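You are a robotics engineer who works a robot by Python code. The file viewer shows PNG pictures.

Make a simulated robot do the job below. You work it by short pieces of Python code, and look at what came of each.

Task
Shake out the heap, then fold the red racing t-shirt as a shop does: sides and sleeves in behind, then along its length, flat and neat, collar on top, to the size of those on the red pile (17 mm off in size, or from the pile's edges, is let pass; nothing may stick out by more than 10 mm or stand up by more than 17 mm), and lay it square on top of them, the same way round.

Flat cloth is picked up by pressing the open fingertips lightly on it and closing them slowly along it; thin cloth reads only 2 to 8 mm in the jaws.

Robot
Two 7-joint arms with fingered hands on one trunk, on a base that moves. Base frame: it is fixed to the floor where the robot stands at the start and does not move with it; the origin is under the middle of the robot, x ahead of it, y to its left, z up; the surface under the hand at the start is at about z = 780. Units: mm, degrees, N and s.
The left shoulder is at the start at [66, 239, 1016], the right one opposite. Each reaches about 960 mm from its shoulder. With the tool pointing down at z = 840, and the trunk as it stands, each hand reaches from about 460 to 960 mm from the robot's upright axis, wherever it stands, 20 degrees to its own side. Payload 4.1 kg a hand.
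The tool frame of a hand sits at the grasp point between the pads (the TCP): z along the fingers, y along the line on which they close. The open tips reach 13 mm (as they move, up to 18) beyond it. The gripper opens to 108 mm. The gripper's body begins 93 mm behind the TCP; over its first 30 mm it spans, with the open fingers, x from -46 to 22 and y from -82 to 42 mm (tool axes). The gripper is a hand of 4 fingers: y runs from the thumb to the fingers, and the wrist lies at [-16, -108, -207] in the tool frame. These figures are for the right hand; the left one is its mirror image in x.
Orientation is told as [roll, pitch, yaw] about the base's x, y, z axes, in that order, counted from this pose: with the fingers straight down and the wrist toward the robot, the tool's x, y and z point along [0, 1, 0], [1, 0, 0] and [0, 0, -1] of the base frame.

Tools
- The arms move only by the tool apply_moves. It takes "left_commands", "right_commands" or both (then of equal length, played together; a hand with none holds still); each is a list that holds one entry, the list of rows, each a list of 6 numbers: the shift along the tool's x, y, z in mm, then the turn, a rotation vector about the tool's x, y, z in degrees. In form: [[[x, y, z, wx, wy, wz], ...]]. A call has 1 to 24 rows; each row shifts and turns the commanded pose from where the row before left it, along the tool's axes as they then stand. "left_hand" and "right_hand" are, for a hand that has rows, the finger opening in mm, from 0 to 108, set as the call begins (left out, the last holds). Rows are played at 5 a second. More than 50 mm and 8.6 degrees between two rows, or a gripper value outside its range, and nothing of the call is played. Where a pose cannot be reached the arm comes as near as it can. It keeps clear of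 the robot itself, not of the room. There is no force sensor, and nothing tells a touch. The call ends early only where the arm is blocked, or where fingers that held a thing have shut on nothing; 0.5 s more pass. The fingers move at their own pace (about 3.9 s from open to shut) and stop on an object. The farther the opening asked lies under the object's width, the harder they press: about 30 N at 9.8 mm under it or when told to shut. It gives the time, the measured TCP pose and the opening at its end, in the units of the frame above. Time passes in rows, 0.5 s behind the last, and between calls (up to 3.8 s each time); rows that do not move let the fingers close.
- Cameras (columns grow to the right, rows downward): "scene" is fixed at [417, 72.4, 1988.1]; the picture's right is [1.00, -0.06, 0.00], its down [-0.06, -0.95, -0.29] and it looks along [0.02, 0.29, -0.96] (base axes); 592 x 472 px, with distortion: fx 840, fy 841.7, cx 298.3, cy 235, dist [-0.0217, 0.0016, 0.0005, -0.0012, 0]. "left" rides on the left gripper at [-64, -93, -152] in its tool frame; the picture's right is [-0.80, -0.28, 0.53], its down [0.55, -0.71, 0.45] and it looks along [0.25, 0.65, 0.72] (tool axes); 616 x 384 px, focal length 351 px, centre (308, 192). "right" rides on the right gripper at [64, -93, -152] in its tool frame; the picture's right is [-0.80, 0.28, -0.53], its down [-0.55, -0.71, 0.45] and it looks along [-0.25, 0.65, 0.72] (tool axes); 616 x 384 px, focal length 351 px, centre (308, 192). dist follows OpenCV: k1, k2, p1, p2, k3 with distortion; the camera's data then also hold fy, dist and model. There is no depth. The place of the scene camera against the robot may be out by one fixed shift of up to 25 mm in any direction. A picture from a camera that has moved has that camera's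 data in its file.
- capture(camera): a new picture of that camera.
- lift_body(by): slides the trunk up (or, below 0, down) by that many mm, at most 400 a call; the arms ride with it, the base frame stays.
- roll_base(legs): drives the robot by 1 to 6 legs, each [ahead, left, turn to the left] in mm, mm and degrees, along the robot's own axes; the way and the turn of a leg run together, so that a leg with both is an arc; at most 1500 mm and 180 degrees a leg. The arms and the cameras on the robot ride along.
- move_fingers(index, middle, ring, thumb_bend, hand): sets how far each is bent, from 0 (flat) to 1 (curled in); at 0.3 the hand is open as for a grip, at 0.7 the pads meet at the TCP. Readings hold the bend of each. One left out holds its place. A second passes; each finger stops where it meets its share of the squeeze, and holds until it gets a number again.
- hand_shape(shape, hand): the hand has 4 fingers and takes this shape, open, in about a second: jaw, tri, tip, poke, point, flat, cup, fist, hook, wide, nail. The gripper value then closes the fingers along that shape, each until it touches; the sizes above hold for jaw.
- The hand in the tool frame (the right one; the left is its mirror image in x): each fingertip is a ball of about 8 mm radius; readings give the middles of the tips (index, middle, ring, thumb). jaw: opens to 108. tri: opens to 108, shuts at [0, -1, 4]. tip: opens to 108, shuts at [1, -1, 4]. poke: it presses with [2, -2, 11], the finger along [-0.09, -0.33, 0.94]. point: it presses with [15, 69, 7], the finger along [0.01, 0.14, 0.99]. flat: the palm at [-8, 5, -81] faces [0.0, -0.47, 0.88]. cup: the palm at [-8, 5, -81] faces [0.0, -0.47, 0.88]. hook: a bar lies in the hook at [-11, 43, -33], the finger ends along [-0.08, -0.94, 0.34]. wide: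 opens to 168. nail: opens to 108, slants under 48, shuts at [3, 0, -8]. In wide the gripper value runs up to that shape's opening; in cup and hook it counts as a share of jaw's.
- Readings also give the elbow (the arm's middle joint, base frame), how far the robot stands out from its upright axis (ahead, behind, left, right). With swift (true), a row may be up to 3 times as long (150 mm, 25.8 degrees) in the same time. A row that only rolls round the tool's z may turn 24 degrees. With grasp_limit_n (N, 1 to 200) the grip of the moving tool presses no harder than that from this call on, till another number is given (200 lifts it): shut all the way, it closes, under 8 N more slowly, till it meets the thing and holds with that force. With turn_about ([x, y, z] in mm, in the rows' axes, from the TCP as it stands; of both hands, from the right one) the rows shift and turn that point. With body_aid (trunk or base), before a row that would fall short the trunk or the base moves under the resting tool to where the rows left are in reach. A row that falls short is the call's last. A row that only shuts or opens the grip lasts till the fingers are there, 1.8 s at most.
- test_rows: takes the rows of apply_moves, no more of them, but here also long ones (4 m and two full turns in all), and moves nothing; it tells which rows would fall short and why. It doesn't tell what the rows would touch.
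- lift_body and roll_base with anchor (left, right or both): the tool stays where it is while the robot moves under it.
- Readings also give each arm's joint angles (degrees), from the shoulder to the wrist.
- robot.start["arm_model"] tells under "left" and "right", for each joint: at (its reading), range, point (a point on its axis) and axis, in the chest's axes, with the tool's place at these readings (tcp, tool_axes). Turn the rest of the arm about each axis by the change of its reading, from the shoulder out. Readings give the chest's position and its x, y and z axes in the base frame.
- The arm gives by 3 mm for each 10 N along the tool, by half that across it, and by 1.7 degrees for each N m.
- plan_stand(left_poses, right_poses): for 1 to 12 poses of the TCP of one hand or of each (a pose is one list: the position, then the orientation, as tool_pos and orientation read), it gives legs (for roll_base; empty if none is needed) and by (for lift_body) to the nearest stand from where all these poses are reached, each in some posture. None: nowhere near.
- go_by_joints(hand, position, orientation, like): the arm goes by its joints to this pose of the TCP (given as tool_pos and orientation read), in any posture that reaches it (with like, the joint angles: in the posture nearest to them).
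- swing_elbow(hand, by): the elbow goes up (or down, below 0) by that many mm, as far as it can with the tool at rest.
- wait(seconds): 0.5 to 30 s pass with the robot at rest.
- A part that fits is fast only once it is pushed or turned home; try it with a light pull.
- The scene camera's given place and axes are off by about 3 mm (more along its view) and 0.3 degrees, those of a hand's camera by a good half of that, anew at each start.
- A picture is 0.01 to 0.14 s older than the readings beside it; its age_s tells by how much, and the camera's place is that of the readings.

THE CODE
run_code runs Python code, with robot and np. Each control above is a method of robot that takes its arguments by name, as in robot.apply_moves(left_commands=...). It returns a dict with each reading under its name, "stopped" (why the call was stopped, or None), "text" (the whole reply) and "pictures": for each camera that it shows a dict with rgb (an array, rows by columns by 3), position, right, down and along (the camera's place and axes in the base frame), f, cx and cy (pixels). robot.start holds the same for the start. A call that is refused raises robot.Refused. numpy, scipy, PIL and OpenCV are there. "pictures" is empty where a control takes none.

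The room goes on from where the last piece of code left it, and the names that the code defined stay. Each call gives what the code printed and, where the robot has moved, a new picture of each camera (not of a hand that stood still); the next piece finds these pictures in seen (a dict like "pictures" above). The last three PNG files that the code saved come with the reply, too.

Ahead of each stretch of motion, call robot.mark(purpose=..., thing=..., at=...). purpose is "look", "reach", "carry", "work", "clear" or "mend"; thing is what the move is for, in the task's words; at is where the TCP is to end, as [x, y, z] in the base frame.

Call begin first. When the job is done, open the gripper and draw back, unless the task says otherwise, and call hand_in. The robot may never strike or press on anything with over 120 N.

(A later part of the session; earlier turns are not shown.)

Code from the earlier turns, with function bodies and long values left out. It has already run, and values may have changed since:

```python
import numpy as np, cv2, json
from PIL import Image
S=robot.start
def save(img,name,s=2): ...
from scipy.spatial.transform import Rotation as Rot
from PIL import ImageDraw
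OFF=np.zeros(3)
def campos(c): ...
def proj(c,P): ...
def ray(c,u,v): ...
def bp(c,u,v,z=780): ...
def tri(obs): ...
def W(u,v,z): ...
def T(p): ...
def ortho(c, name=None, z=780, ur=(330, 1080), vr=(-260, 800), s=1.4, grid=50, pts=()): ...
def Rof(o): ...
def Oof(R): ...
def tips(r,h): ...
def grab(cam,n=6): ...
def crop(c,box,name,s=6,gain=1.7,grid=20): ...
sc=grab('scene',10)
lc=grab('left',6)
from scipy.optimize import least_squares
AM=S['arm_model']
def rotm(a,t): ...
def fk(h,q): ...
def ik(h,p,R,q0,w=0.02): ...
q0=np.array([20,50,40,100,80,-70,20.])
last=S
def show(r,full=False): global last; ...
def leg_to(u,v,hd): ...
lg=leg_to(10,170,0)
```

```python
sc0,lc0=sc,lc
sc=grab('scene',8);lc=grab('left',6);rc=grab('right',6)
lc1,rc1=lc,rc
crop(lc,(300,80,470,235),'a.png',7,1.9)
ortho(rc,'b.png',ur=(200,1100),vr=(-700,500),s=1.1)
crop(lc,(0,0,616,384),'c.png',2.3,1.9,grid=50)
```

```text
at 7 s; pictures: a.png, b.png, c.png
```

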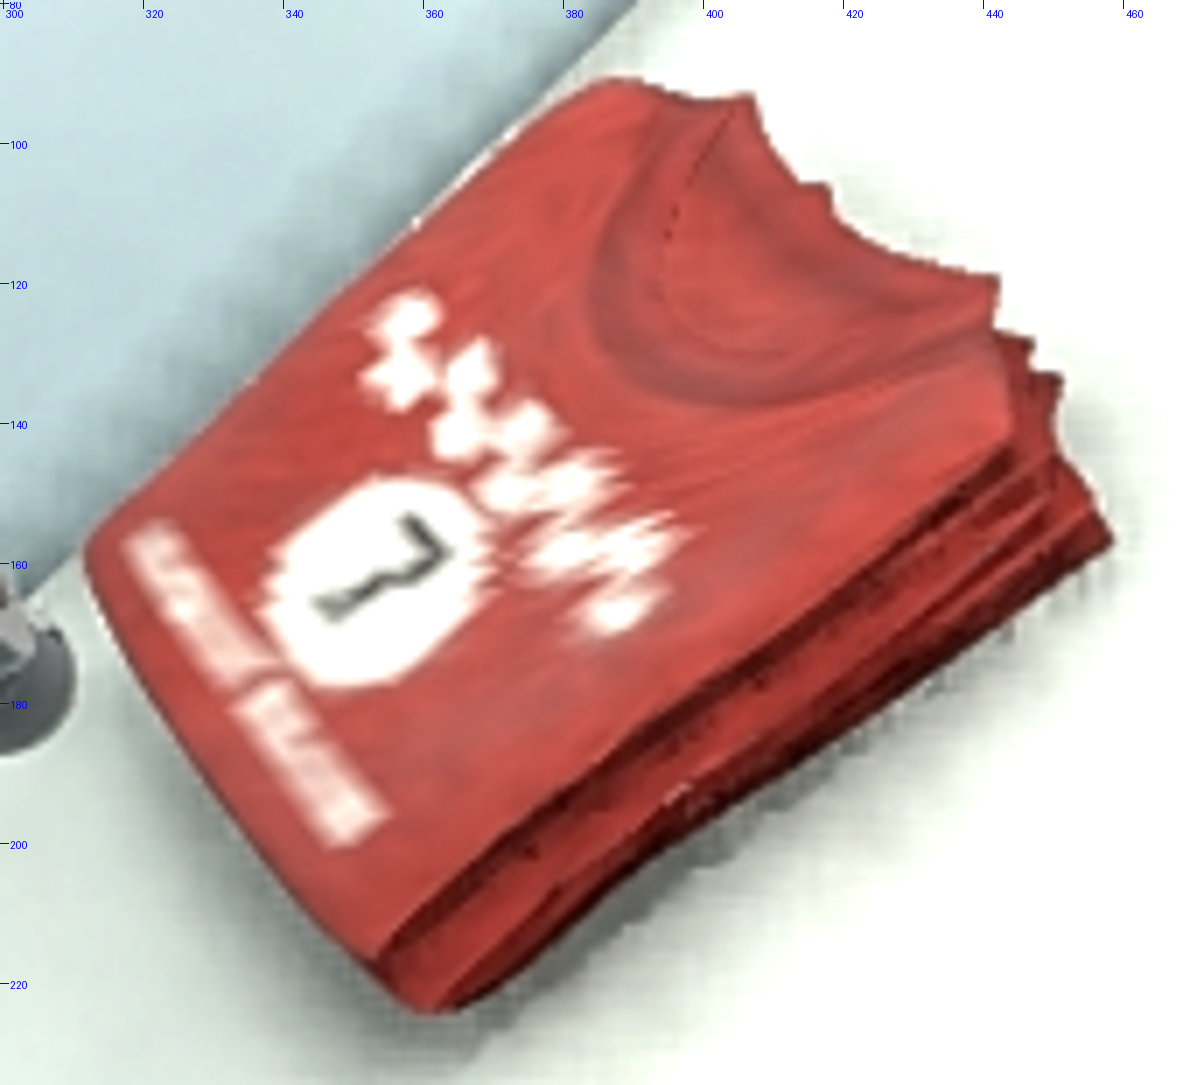

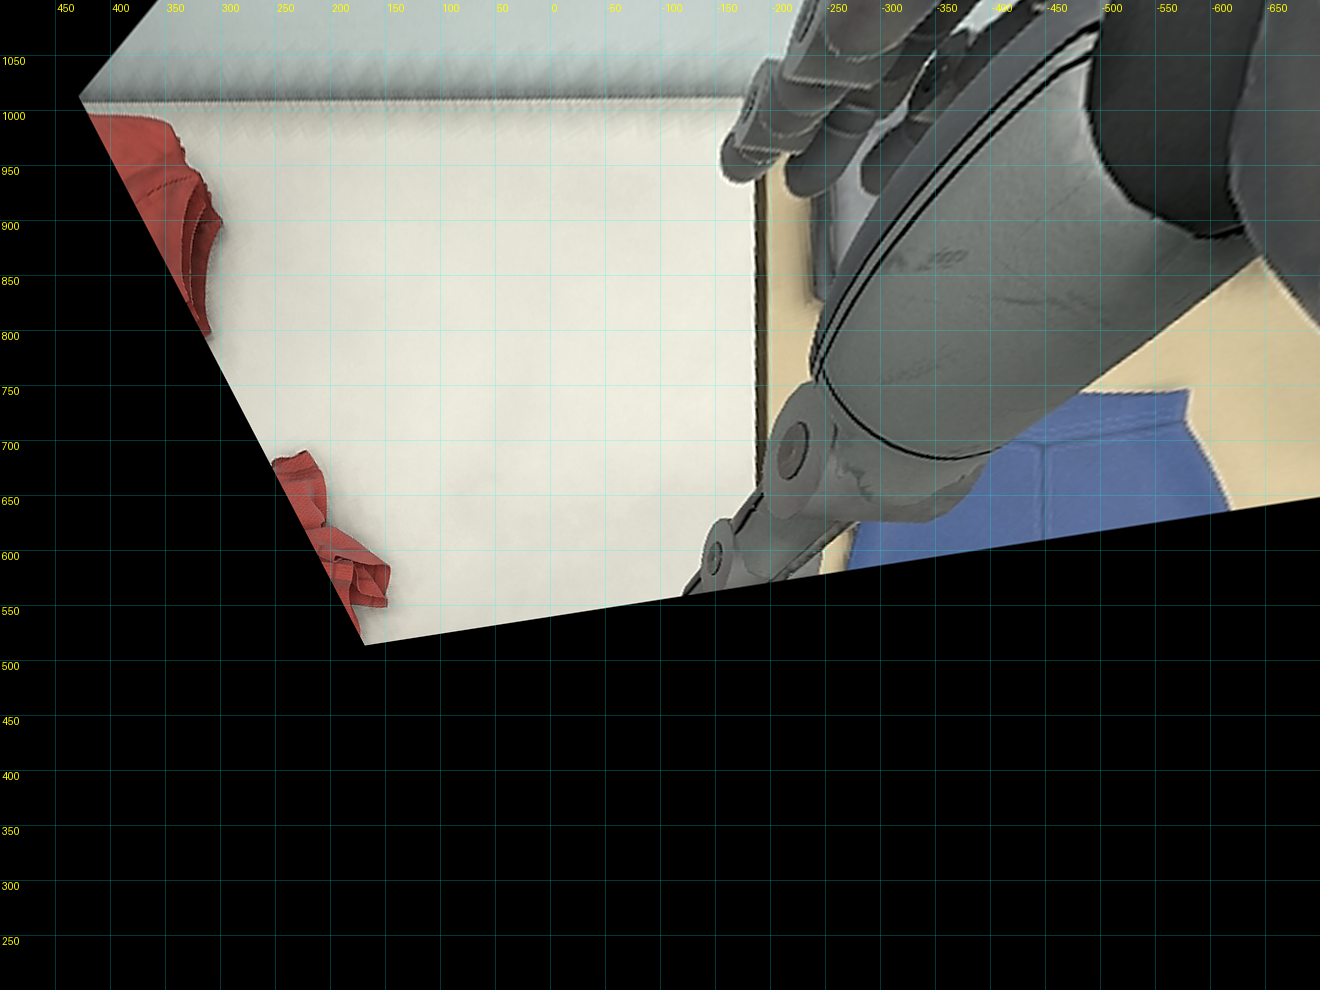

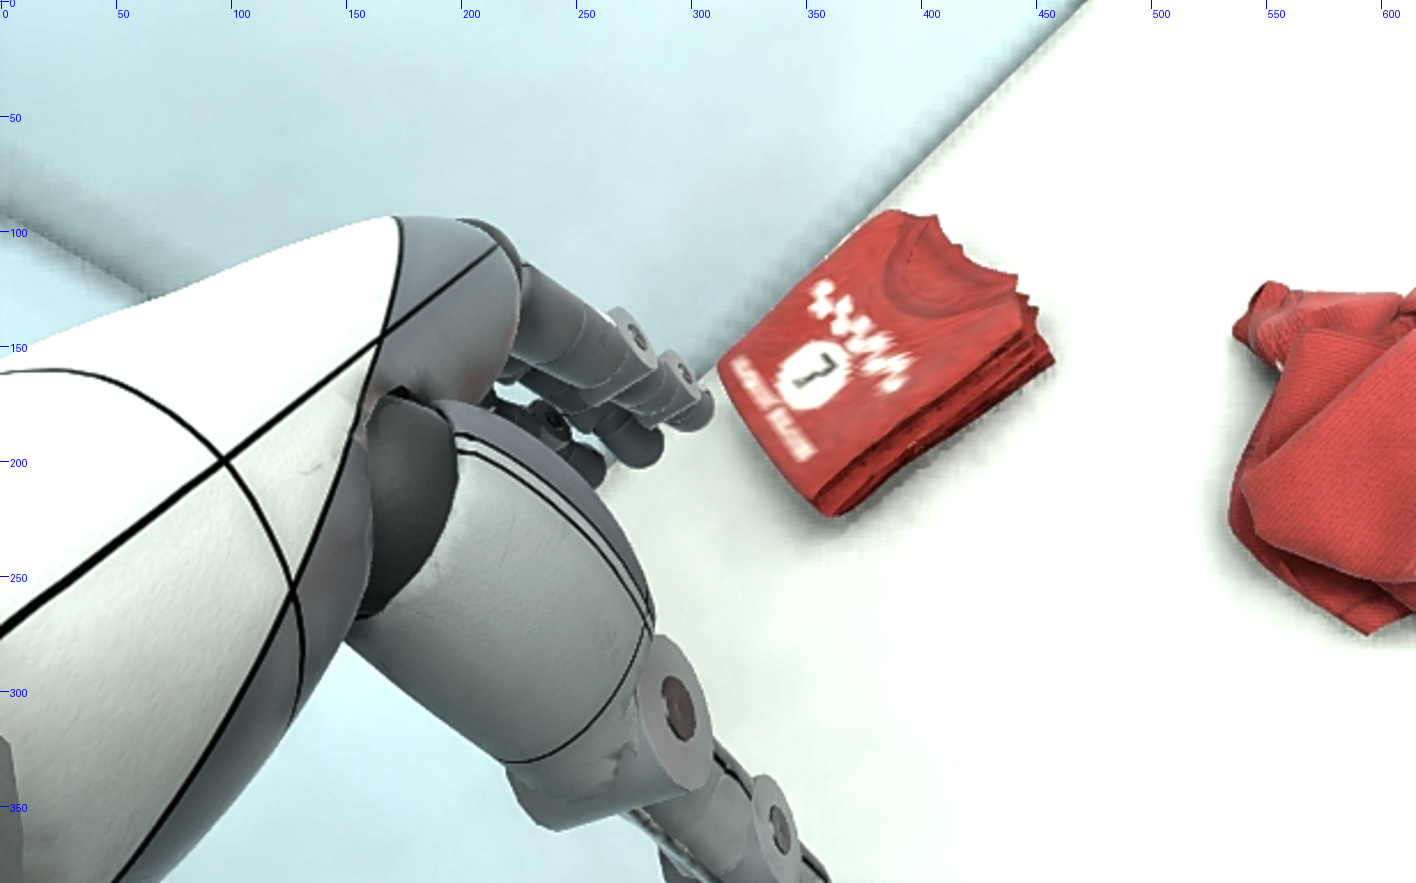

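```python
crop(rc1,(0,0,120,384),'a.png',3.2,1.6)
crop(sc0,(170,30,350,110),'b.png',8,1.7)
feats={
 'botcorner':[(sc0,383.7,130.4),(lc1,458,156.5),(lc0,350.3,221)],
 'colnear':[(sc0,418.6,118.8),(lc1,442,119)],
 'colfar':[(sc0,478.5,97.8),(lc1,407,93)],
 '7c':[(sc0,408.5,32.5),(lc1,363.5,158.5)],
 'chkfar':[(sc0,457.5,35),(lc1,357.5,124.5)],
 'chknear':[(sc0,384.5,54),(lc1,387,167)],
 'foldnear':[(sc0,342.7,10),(lc1,353,216)],
 'heapc':[(sc0,234,178),(lc1,594,275)],
 'heapb':[(sc0,316,286.3),(rc1,41,351.5)],
 'heapb2':[(sc0,338.5,278),(rc1,60,319)],
 'botcol':[(sc0,473,113.3),(rc1,55,87)],
}
tp=tips(S,'left')
def res(o):
    global OFF
    OFF=o;r=[]
    for k,ob in feats.items():
        X,e=tri(ob);r+=list(np.ravel([proj(c,X)[0]-[u,v] for c,u,v in ob]))
    r+=list(proj(sc0,tp[0])[0]-[326.8,90.8]);r+=list(proj(sc0,tp[3])[0]-[230.5,84.3])
    r+=list(o/25)
    return np.array(r)
s=least_squares(res,np.zeros(3),diff_step=None,x_scale=10);OFF=s.x;print(OFF)
for k,ob in feats.items():
    X,e=tri(ob);print(k,T(X).round(1),e)
print(res(OFF)[-7:])
```

```text
[-10.18097964 -12.2361283    3.59325083]
botcorner [751.1 332.  783.2] [array([-0.1,  0.2]), array([0.1, 0.2]), array([-0.4, -0.3])]
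colnear [794.4 310.1 830.6] [array([ 0.2, -0.3]), array([0.3, 0.1])]
colfar [893.9 302.4 829.1] [array([ 0.1, -0.2]), array([0.2, 0. ])]
7c [846.4 444.2 835.3] [array([-0.1,  0.2]), array([-0.2, -0.1])]
chkfar [911.2 405.5 842. ] [array([ 0.1, -0.3]), array([0.3, 0. ])]
chknear [796.5 427.9 834.6] [array([ 0.2, -0.3]), array([0.3, 0.1])]
foldnear [772.3 525.  833.1] [array([-0. ,  0.1]), array([-0.1, -0.1])]
heapc [506.6 358.1 788.7] [array([-0.2,  0.1]), array([-0.3, -0.3])]
heapb [544.  145.4 818.5] [array([ 0.8, -0.2]), array([-0.7,  1.1])]
heapb2 [578.3 143.1 817.2] [array([ 0.4, -0.3]), array([-0.2,  0.7])]
botcol [886.9 292.8 796. ] [array([0.3, 0.6]), array([-0.7, -0.5])]
[-2.153584    0.26803929 -0.08984613  0.02445048 -0.40723919 -0.48944513
  0.14373003]
at 7 s; pictures: a.png, b.png
```

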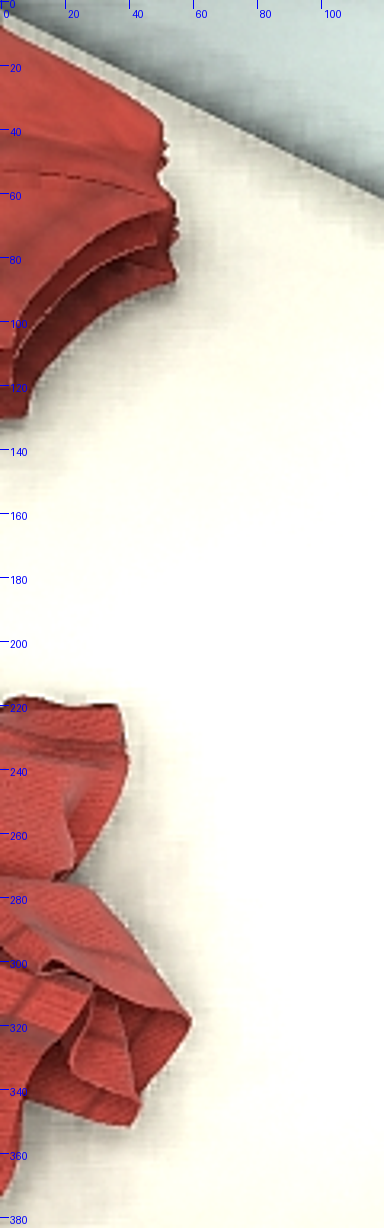

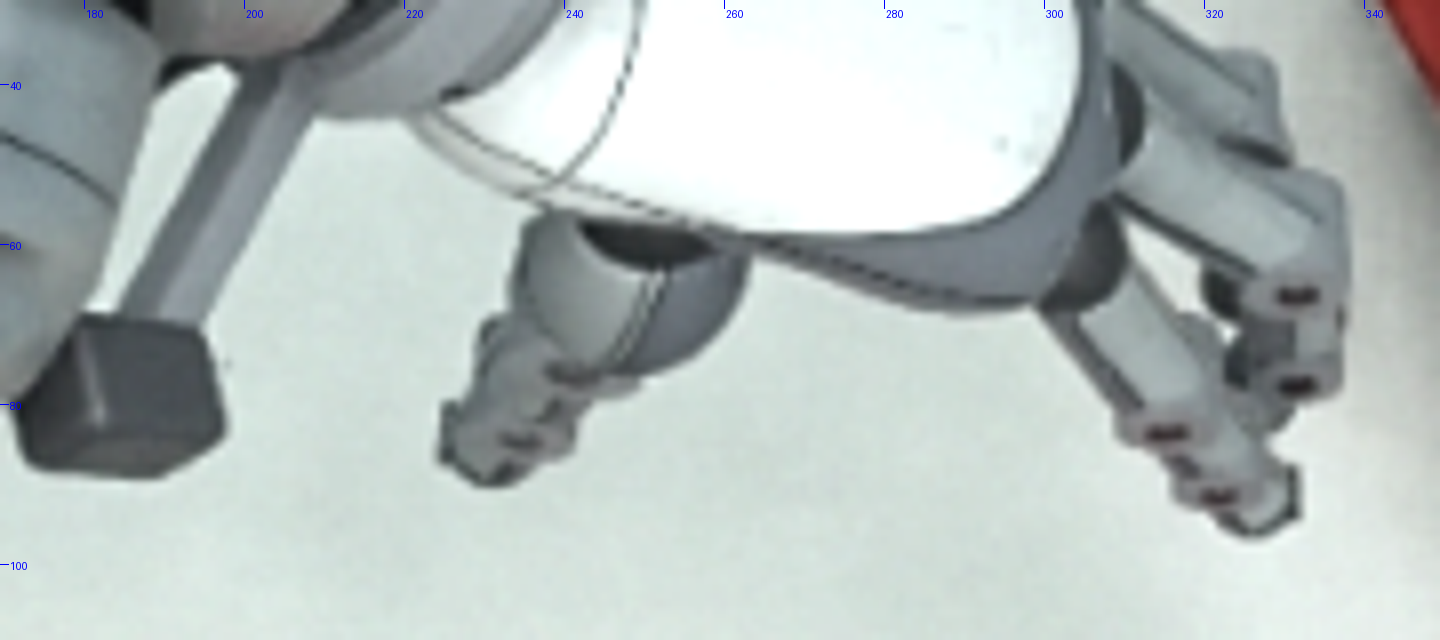

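```python
from scipy.spatial.transform import Slerp
RT=Rot.from_euler('z',22,degrees=True).as_matrix()
def Rt(o): return RT@Rof(o)
def pose(u,v,z,o=(0,0,0)): return (W(u,v,z),Rt(o) if np.ndim(o)==1 else np.array(o))
CMD={}
def sync(r=None,hs=('left','right')):
    r=r or last
    for h in hs: CMD[h]=(np.array(r[h+'_tool_pos'],float),Rof(r[h+'_orientation']))
sync()
def ang(A,B): return np.degrees(np.linalg.norm(Rot.from_matrix(A.T@B).as_rotvec()))
def interp(a,b,t):
    return (a[0]+(b[0]-a[0])*t, a[1]@Rot.from_rotvec(Rot.from_matrix(a[1].T@b[1]).as_rotvec()*t).as_matrix())
def plan(L=None,R=None,step=40,astep=7.5):
    # L,R: lists of waypoints (equal length if both); step may be a list per segment
    P={h:[CMD[h]]+list(w) for h,w in (('left',L),('right',R)) if w is not None}
    n=len(next(iter(P.values())))-1;out={h:[] for h in P}
    for i in range(n):
        st=step[i] if np.ndim(step) else step
        k=int(max(1,max(np.ceil(max(np.linalg.norm(P[h][i+1][0]-P[h][i][0])/st,ang(P[h][i][1],P[h][i+1][1])/astep)-1e-6) for h in P)))
        for h in P: out[h]+=[interp(P[h][i],P[h][i+1],(j+1)/k) for j in range(k)]
    return out
def torows(p0,ps):
    rows=[]
    for p in ps:
        rows.append([float(x) for x in np.r_[p0[1].T@(p[0]-p0[0]),np.degrees(Rot.from_matrix(p0[1].T@p[1]).as_rotvec())]]);p0=p
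    return rows
def test(pl):
    n=len(next(iter(pl.values())));idx=np.unique(np.linspace(0,n-1,min(n,24)).round().astype(int))
    r=robot.test_rows(**{h+'_commands':[torows(CMD[h],[pl[h][i] for i in idx])] for h in pl});print(r['text']);return r
def play(pl,lw=None,rw=None,quiet=False,**kw):
    global last
    n=len(next(iter(pl.values())));nch=-(-n//24);cuts=np.linspace(0,n,nch+1).round().astype(int)
    for a,b in zip(cuts[:-1],cuts[1:]):
        args={h+'_commands':[torows(CMD[h],pl[h][a:b])] for h in pl}
        if a==0:
            if lw is not None: args['left_hand']=lw
            if rw is not None: args['right_hand']=rw
        r=robot.apply_moves(**args,**kw);last=r
        for h in pl: CMD[h]=pl[h][b-1]
        if r['stopped']:
            sync(r,pl.keys());show(r);return r
    if not quiet:
        show(r);print(' err',{h:T(np.array(r[h+'_tool_pos'])-CMD[h][0]).round(1).tolist() for h in pl})
    return r
def mark(p,at,thing='red racing t-shirt'): robot.mark(purpose=p,thing=thing,at=[float(x) for x in (at[0] if isinstance(at,tuple) else at)])
pl=plan([pose(540,385,970,(0,0,-10))],[pose(570,130,960,(0,0,10))])
r=test(pl);print(r.keys())
```

```text
every row is in reach
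left fingertips at the last pose, as now bent (base frame): [[417.0, 562.0, 967.0], [413.0, 581.0, 967.0], [410.0, 598.0, 971.0], [294.0, 552.0, 969.0]]
right fingertips at the last pose, as now bent (base frame): [[526.0, 373.0, 957.0], [537.0, 357.0, 957.0], [546.0, 342.0, 961.0], [431.0, 295.0, 959.0]]
dict_keys(['stopped', 'text', 'every row is in reach', 'left fingertips at the last pose, as now bent (base frame)', 'right fingertips at the last pose, as now bent (base frame)', 'pictures'])
at 7 s; pictures: scene
```

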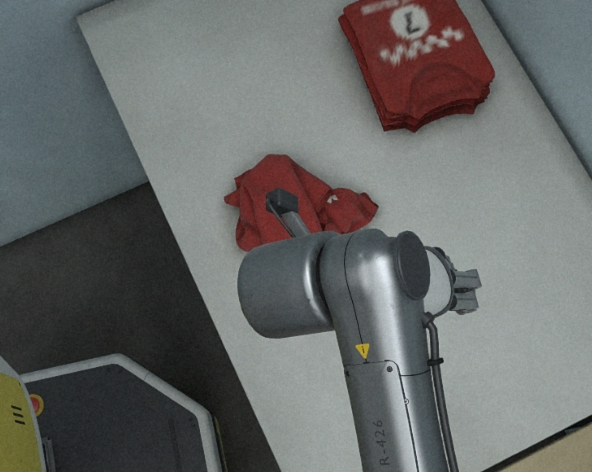

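```python
mark('reach',pose(570,130,960))
r=play(pl)
lc=grab('left',4);rc=grab('right',4)
crop(lc,(280,40,616,384),'a.png',3.2,1.6);crop(rc,(0,40,336,384),'b.png',3.2,1.6)
```

```text
t=9.2 stopped=None
 left: uvz=[539.9 384.7 970. ] rpy_t=[  0.1  -0.2 -10.1] w=107.6 q=[-36.1, 98.5, 23.3, 144.4, 51.2, -55.0, 66.4] el=[ 198.  664. 1230.]
 right: uvz=[569.1 128.5 961.3] rpy_t=[ 0.2 -0.1  9.8] w=108.0 q=[91.5, 19.7, -71.7, 95.4, -123.4, 79.4, -105.6] el=[ 431. -239. 1201.]
 base uv=[14. 72.] hd=-12.6 chest z=1164.3
 err {'left': [-0.1, -0.3, 0.0], 'right': [-0.9, -1.5, 1.3]}
at 9 s; pictures: scene, right, left, a.png, b.png
```

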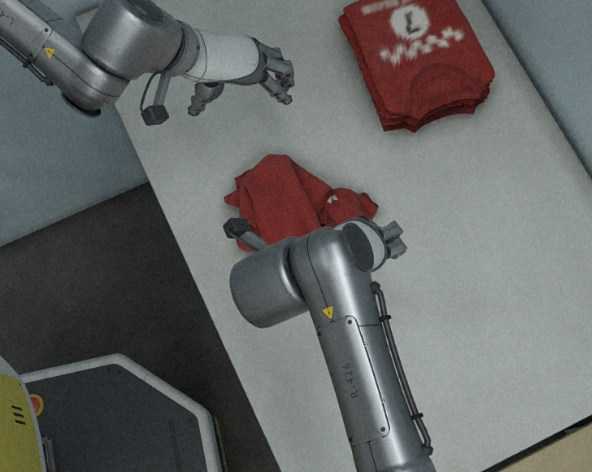

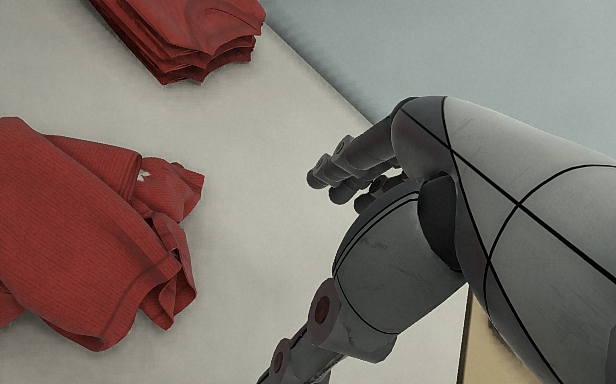

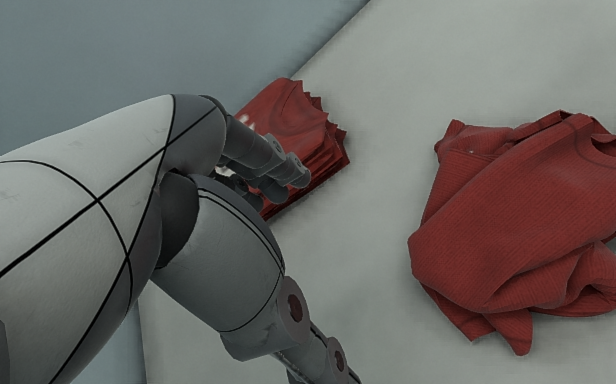

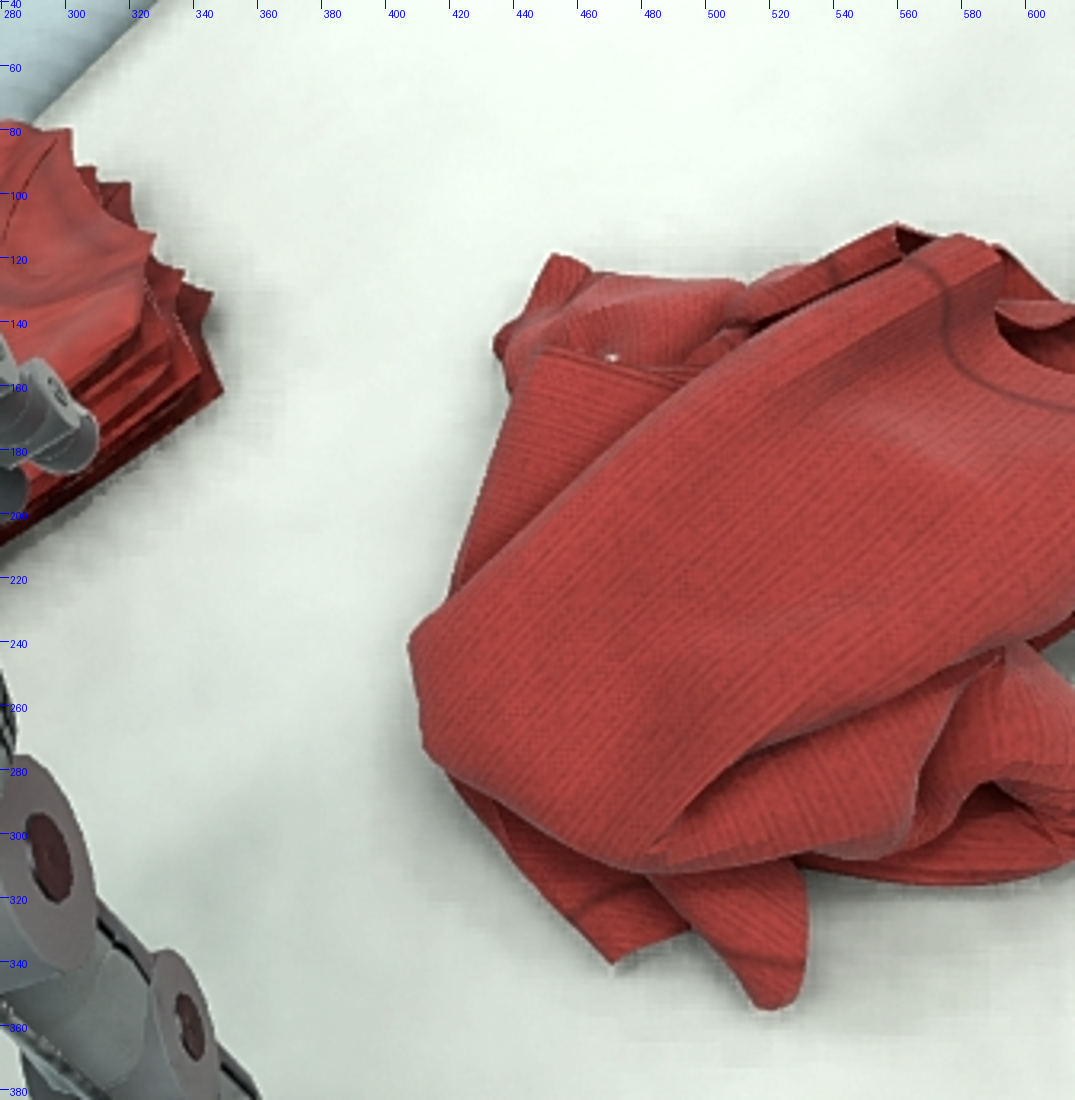

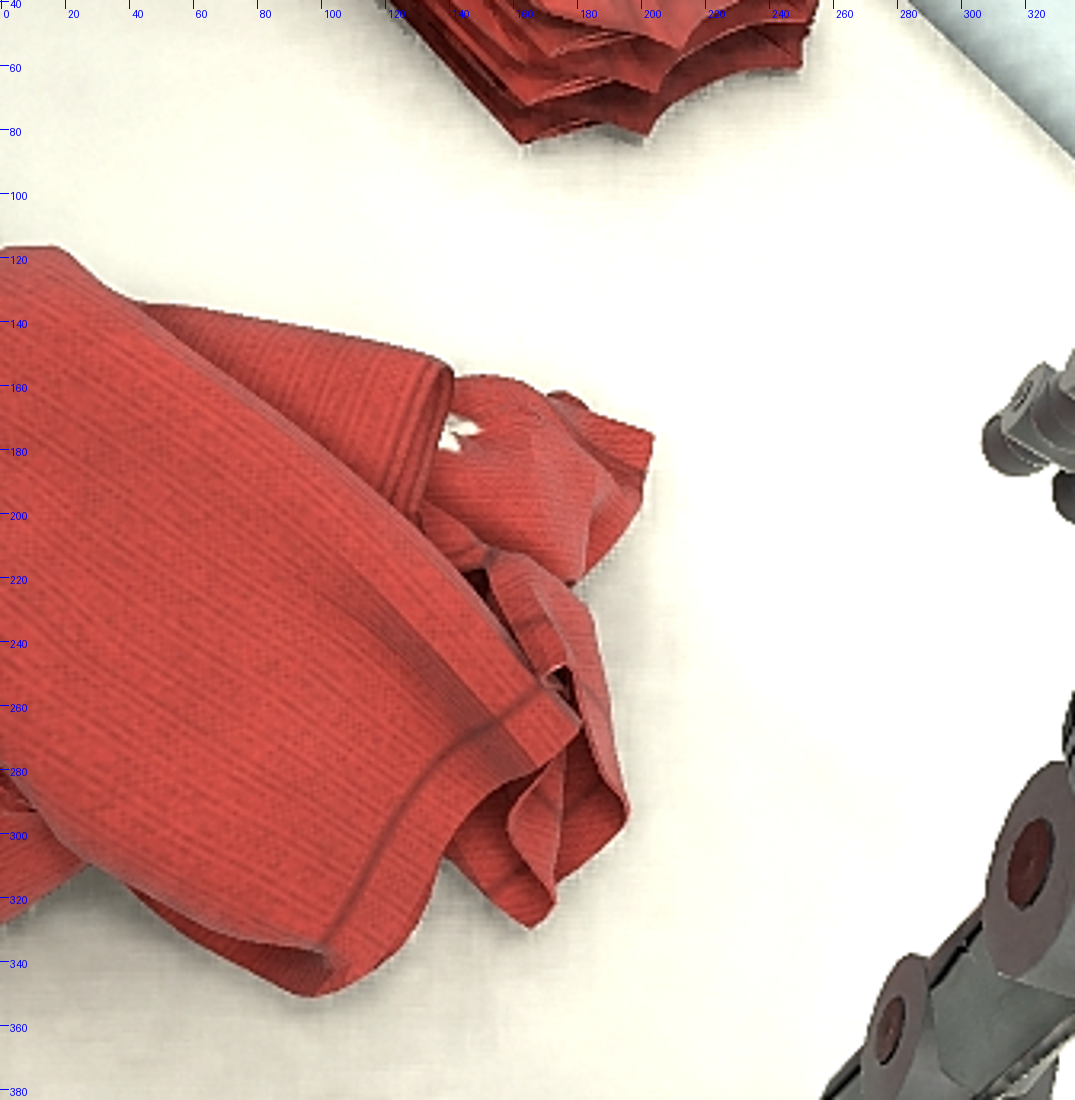

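```python
rc=grab('right',10);lc=grab('left',10);rc2,lc2=rc,lc
crop(rc,(110,145,220,340),'a.png',6.5,1.8,10)
crop(lc,(430,220,616,365),'b.png',6.5,1.9,10)
crop(lc,(425,100,616,190),'c.png',7,1.9,10)
```

```text
at 9 s; pictures: a.png, b.png, c.png
```

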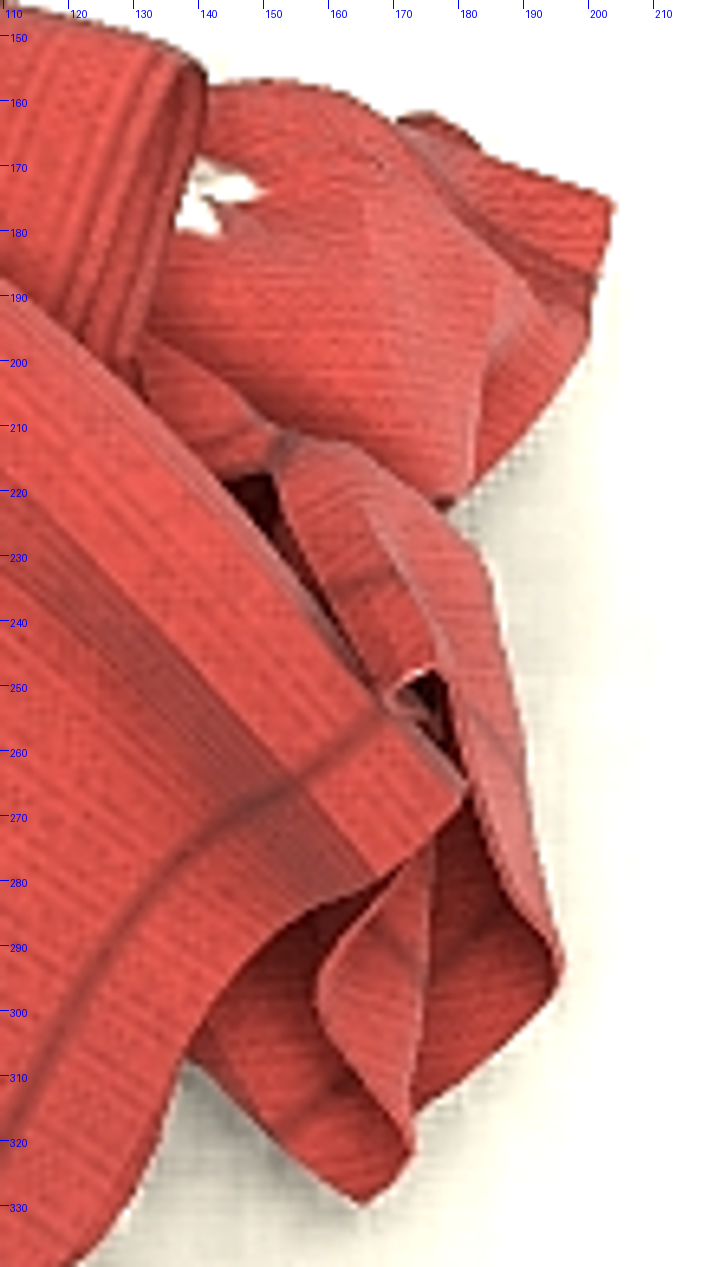

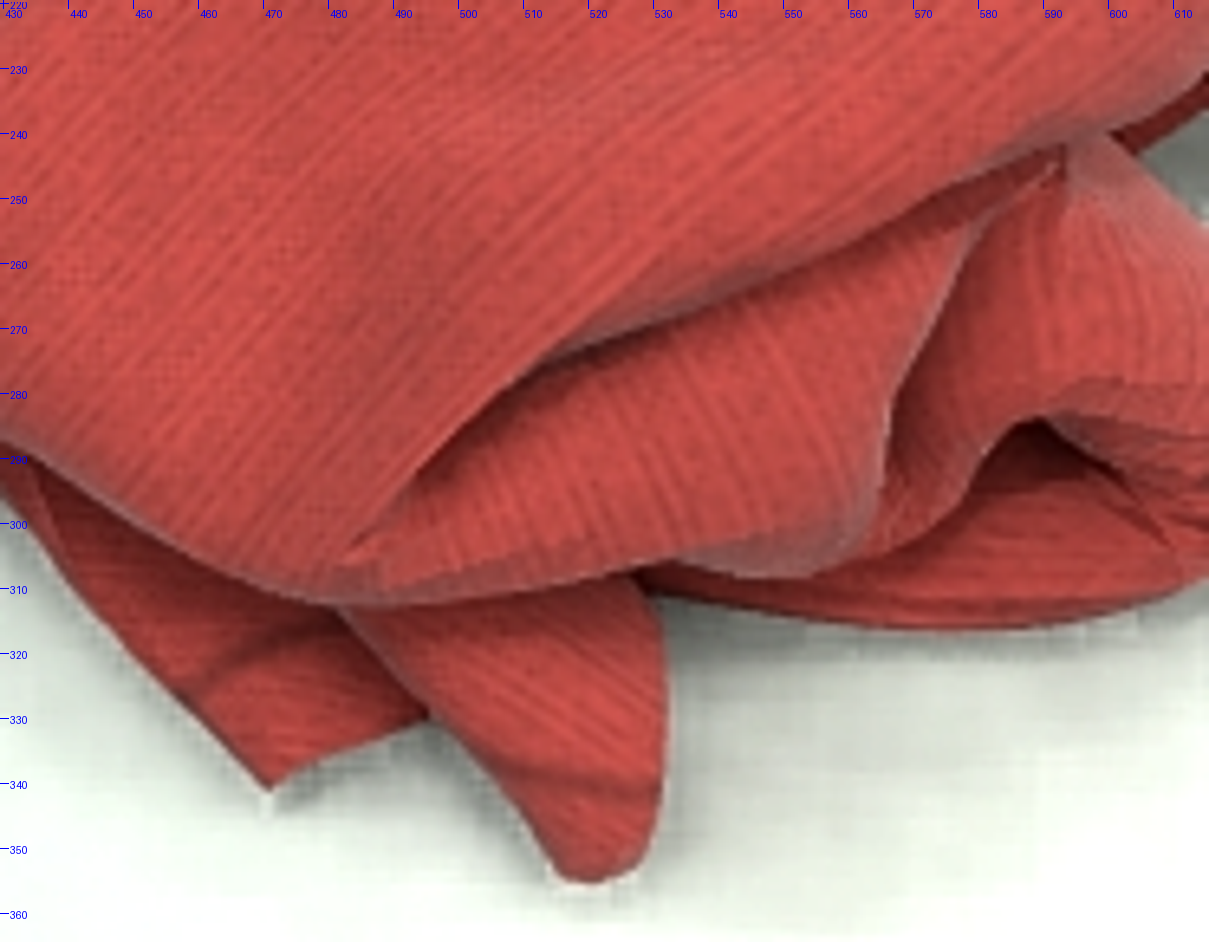

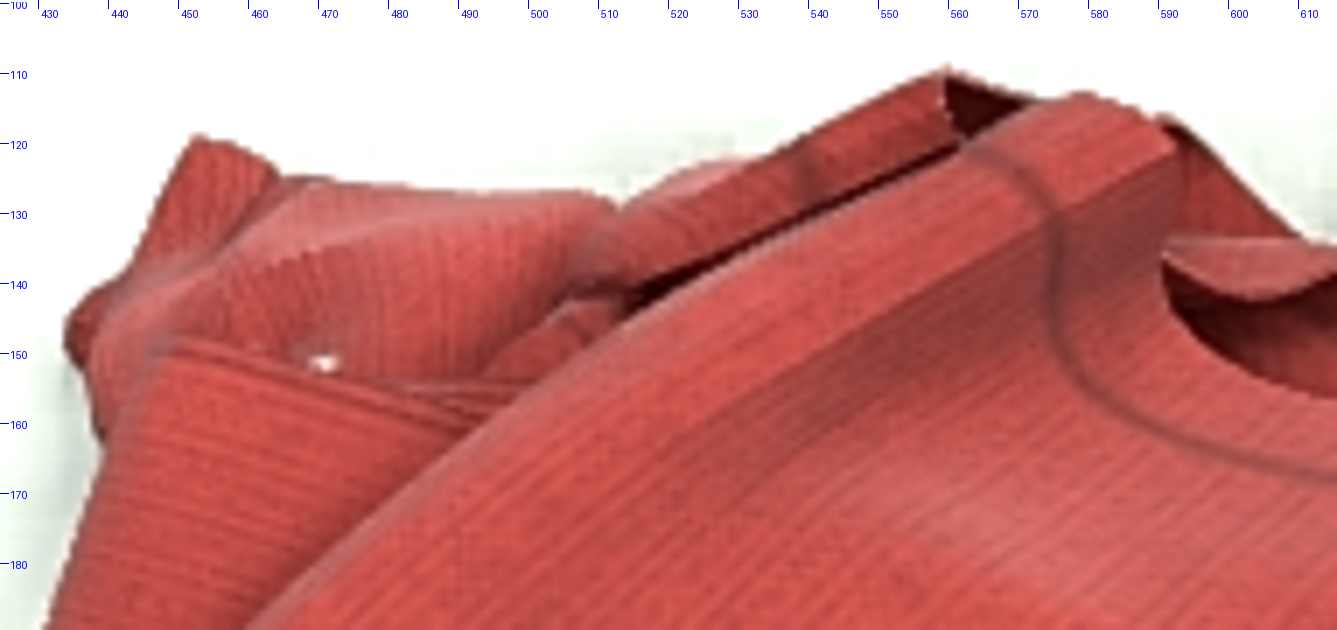

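```python
F={
'Bcorner':[(sc0,234,178),(lc1,594,275),(lc2,470.7,341)],
'Bbulge':[(sc0,223.7,198.5),(lc2,520,355)],
'Acorner':[(sc0,316,286.3),(rc1,40.5,351),(rc2,165.3,329.7)],
'A2':[(sc0,338.5,278),(rc1,59.5,319),(rc2,196,294)],
'A3':[(sc0,316.8,267.5),(rc1,22.5,326),(rc2,158.3,296)],
'Aunder':[(sc0,328.5,244.5),(rc2,177,247.5),(lc2,559.5,109.5)],
'hemtip':[(sc0,328.3,256.3),(rc2,181,265),(rc1,29,307)],
'collar':[(sc0,378.3,206.3),(rc2,204,176),(lc2,452.5,119),(rc1,36,220)],
'armpit':[(sc0,326,223),(rc2,152,213),(lc2,509,136)],
'pilebot':[(sc0,383.7,130.4),(lc1,458,156.5),(lc2,349.3,162),(rc2,162.8,84.5)],
'topleft':[(sc0,243,185),(lc2,482,304)],
'topleft2':[(sc0,267,154),(lc2,411,272)],
}
for k,ob in F.items():
    X,e=tri(ob);print(k,T(X).round(1),np.round(e,1).tolist())
ortho(sc0,'a.png',z=800,ur=(430,720),vr=(100,420),s=4,grid=20)
```

```text
Bcorner [506.4 358.2 788.6] [[-0.3, 0.1], [-0.3, -0.1], [-0.2, -0.4]]
Bbulge [479.6 336.3 784.2] [[0.0, -0.0], [-0.0, -0.1]]
Acorner [546.3 149.  795.5] [[0.8, 0.6], [-2.4, 1.1], [1.1, -0.5]]
A2 [581.7 146.6 797.6] [[0.9, -0.1], [-2.0, 0.1], [0.8, 1.6]]
A3 [561.6 172.9 803.8] [[2.5, -0.7], [-2.1, 5.1], [0.3, -2.4]]
Aunder [581.5 186.1 849.4] [[0.1, 0.1], [-0.3, -0.1], [0.1, -0.1]]
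hemtip [578.1 173.9 836.5] [[1.6, -0.8], [0.7, 0.9], [-2.2, 2.1]]
collar [683.2 218.8 798. ] [[0.5, 1.0], [0.1, -0.5], [-0.9, -0.2], [-1.1, 0.6]]
armpit [595.3 219.5 840.4] [[0.8, -0.8], [0.0, -0.9], [2.9, 0.7]]
pilebot [751.9 331.5 783.2] [[0.5, 0.3], [-0.0, -0.2], [-0.0, -0.3], [-1.5, -0.2]]
topleft [513.1 331.2 820.1] [[0.7, -0.8], [2.0, 1.0]]
topleft2 [563.8 356.7 830.7] [[0.3, -0.6], [1.1, 0.2]]
at 9 s; pictures: a.png
```

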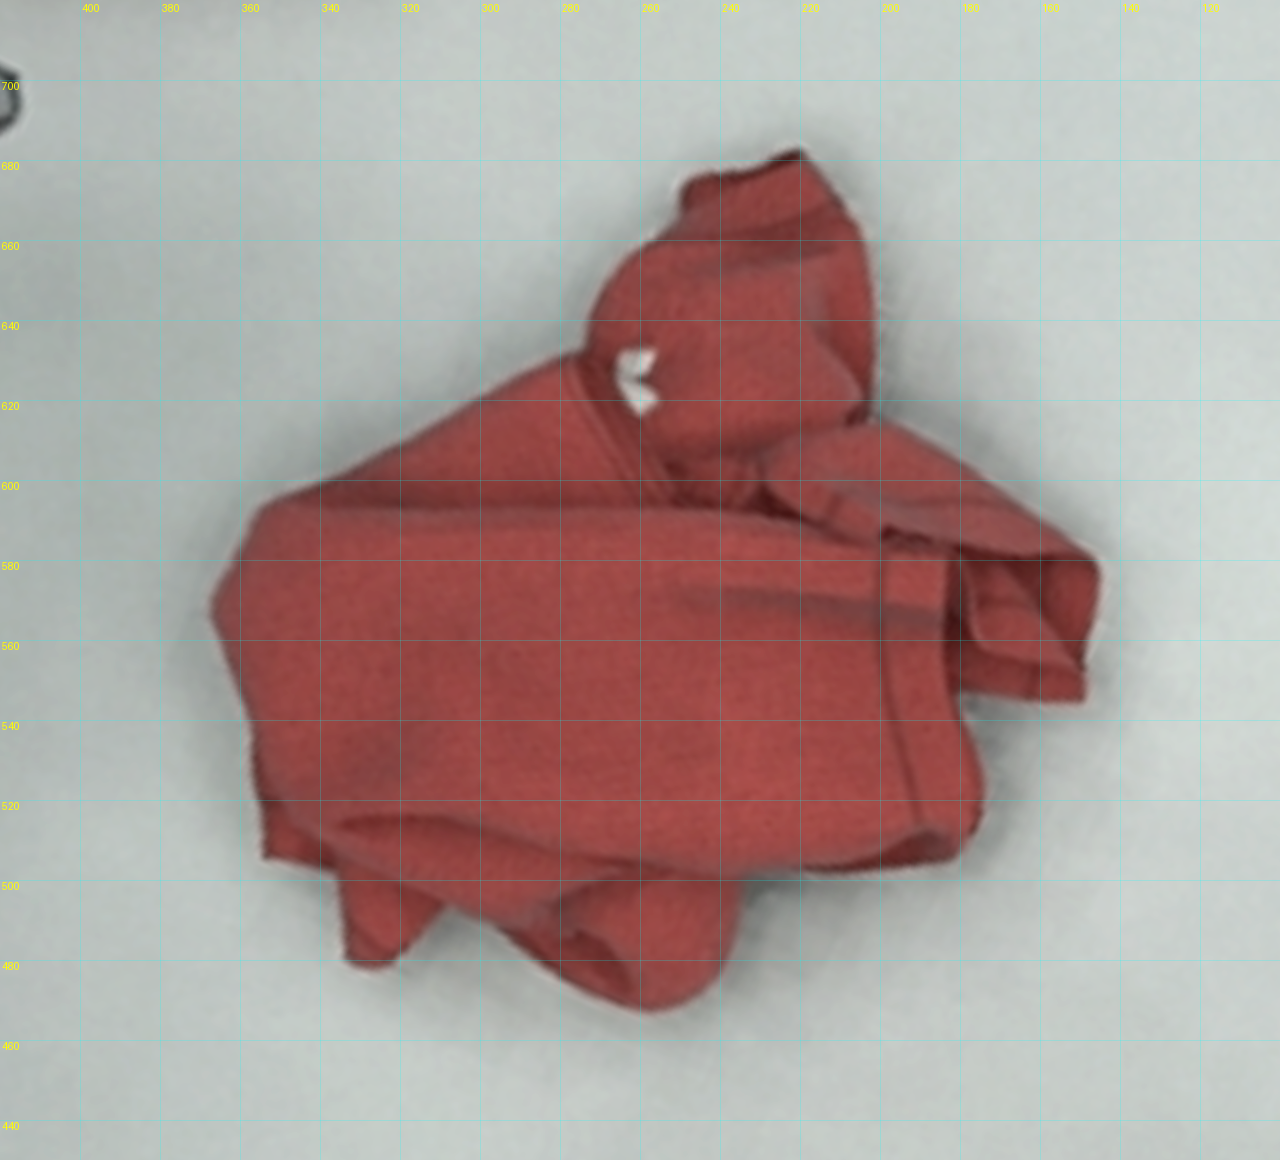

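```python
ortho(lc2,'a.png',z=788,ur=(440,600),vr=(240,400),s=7,grid=20)
ortho(rc2,'b.png',z=797,ur=(490,710),vr=(100,280),s=5,grid=20)
```

```text
at 9 s; pictures: a.png, b.png
```

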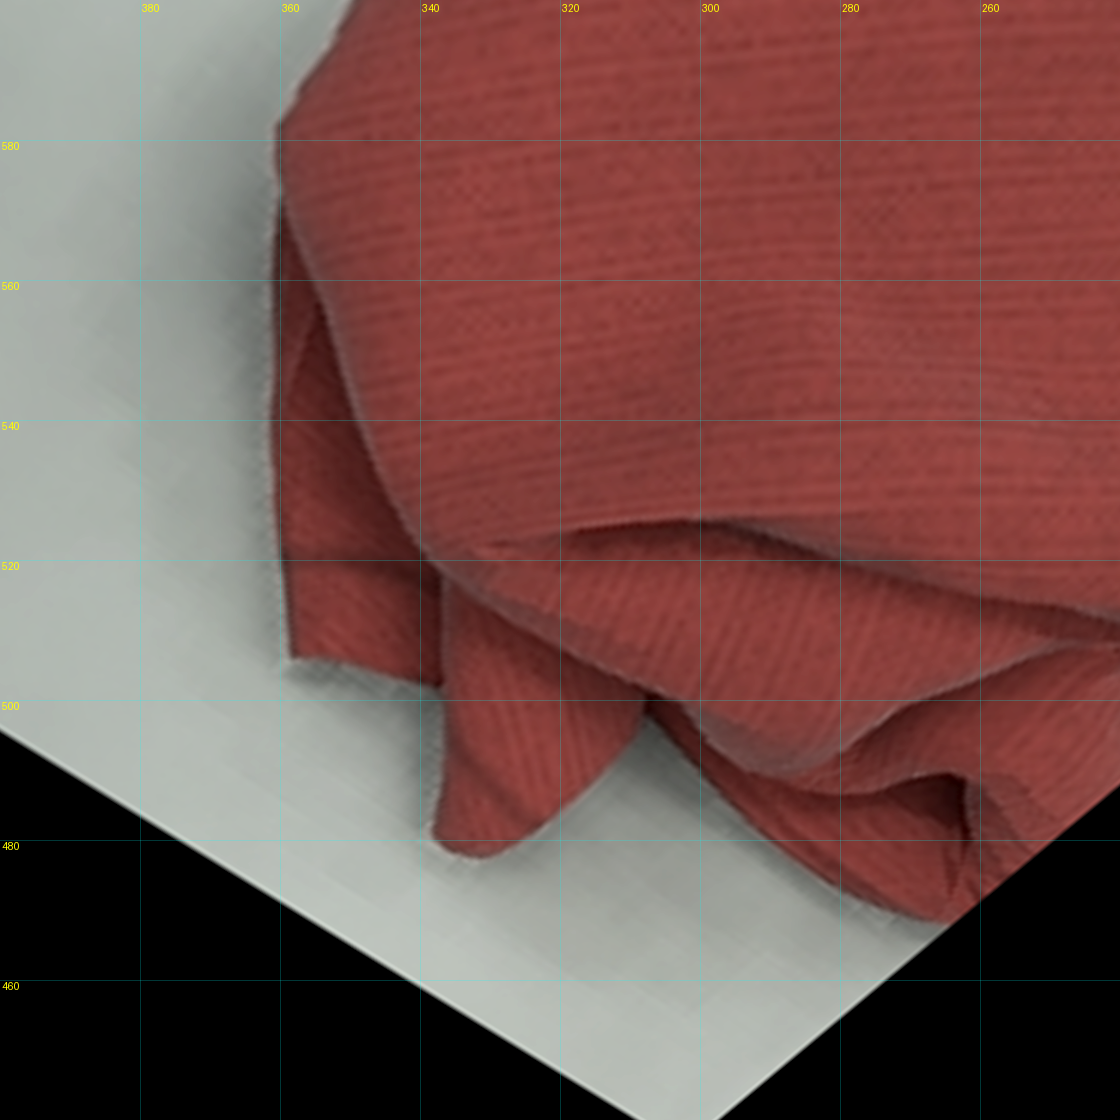

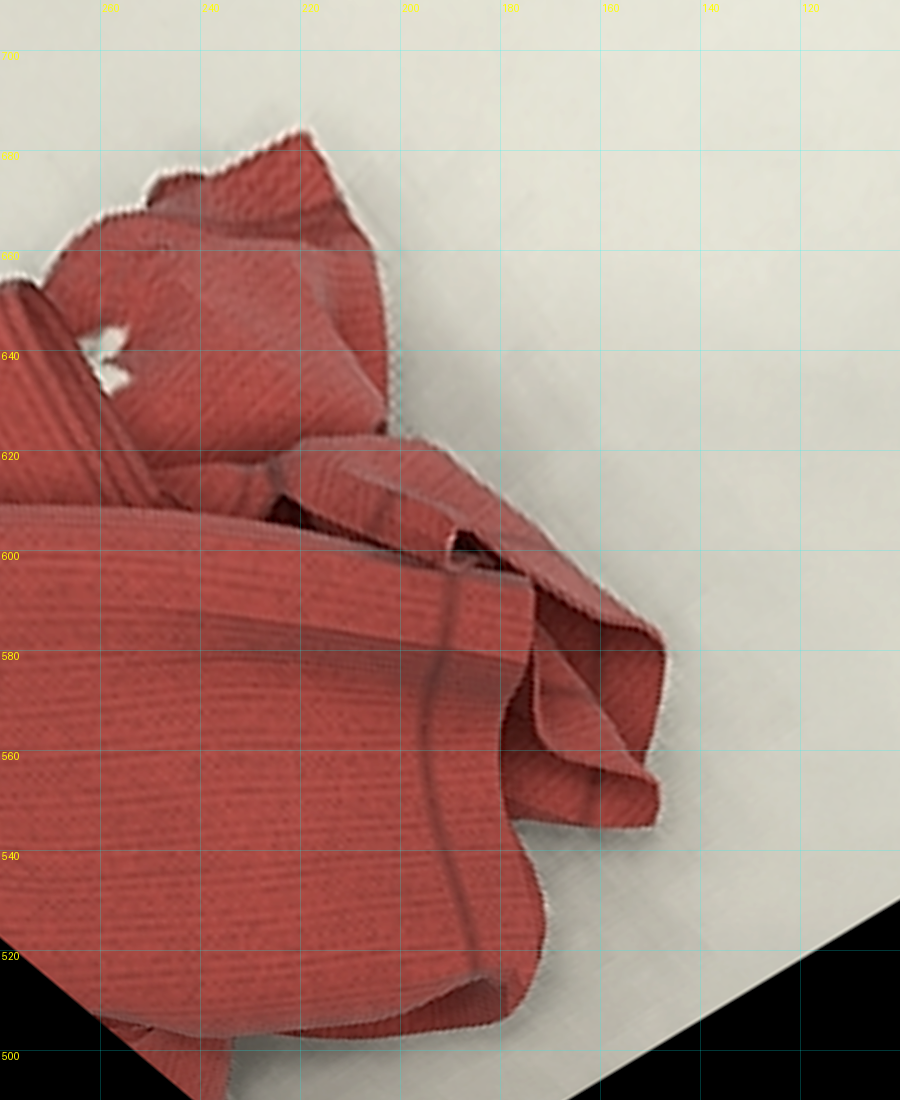

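```python
def chest(r=None):
    r=r or last
    return np.array(r['chest position']),np.array(r['chest axes']).T
def predict(pl,r=None,ch=None):
    r=r or last;c,A=ch or chest(r);out={}
    for h in pl:
        q=np.array(r[h+'_joint angles']);els=[];es=[]
        for p,R in pl[h]:
            q,e=ik(h,A.T@(p-c),A.T@R,q);els.append(T(c+A@fk(h,q)[2][3]));es.append(e)
        els=np.array(els);print(h,'q',q.round(0),'elbow',els[-1].round(0),'vmax',els[:,1].max().round(0),'zmin',els[:,2].min().round(0),'err',np.max(es).round(1))
pl=plan([pose(516,362,850,(-6,0,8)),pose(516,356,822,(-6,0,8))],[pose(563,152,860),pose(563,155,832)],step=[35,15])
predict(pl);test(pl)
mark('reach',pose(563,155,832))
r=play(pl,lw=60,rw=66)
for h in ['left','right']: print(h,[T(p).round(1).tolist() for p in tips(r,h)])
lc=grab('left',3);rc=grab('right',3)
crop(lc,(200,100,616,384),'a.png',3,1.7);crop(rc,(0,100,416,384),'b.png',3,1.7)
```

```text
left q [-63. 144.   0. 132. -16. -44. 168.] elbow [ 385.  509. 1339.] vmax 647.0 zmin 1276.0 err 5.9
right q [  83.    9.  -80.   87. -136.   80.  -92.] elbow [ 432. -184. 1121.] vmax -184.0 zmin 1121.0 err 0.0
every row is in reach
left fingertips at the last pose, as now bent (base frame): [[402.0, 545.0, 820.0], [394.0, 562.0, 818.0], [384.0, 578.0, 820.0], [288.0, 498.0, 820.0]]
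right fingertips at the last pose, as now bent (base frame): [[517.0, 385.0, 829.0], [525.0, 368.0, 829.0], [531.0, 351.0, 833.0], [409.0, 324.0, 831.0]]
t=11.5 stopped=None
 left: uvz=[515.6 355.1 823.2] rpy_t=[-5.9 -0.2  8. ] w=59.8 q=[-66.1, 139.2, 5.4, 134.0, -12.2, -46.5, 159.9] el=[ 371.  534. 1325.]
 right: uvz=[562.1 153.6 833.2] rpy_t=[-0.1  0.2  0.1] w=65.9 q=[83.9, 9.1, -80.3, 88.5, -135.4, 80.3, -91.5] el=[ 432. -186. 1125.]
 base uv=[14. 72.] hd=-12.6 chest z=1164.6
 err {'left': [-0.4, -0.9, 1.2], 'right': [-0.9, -1.4, 1.2]}
left [[553.0, 351.5, 820.5], [551.7, 369.8, 817.7], [549.2, 387.8, 821.1], [477.5, 353.6, 820.9]]
right [[602.9, 162.5, 828.6], [602.2, 142.9, 829.5], [603.5, 126.4, 833.0], [520.9, 150.0, 830.5]]
at 12 s; pictures: scene, right, left, a.png, b.png
```

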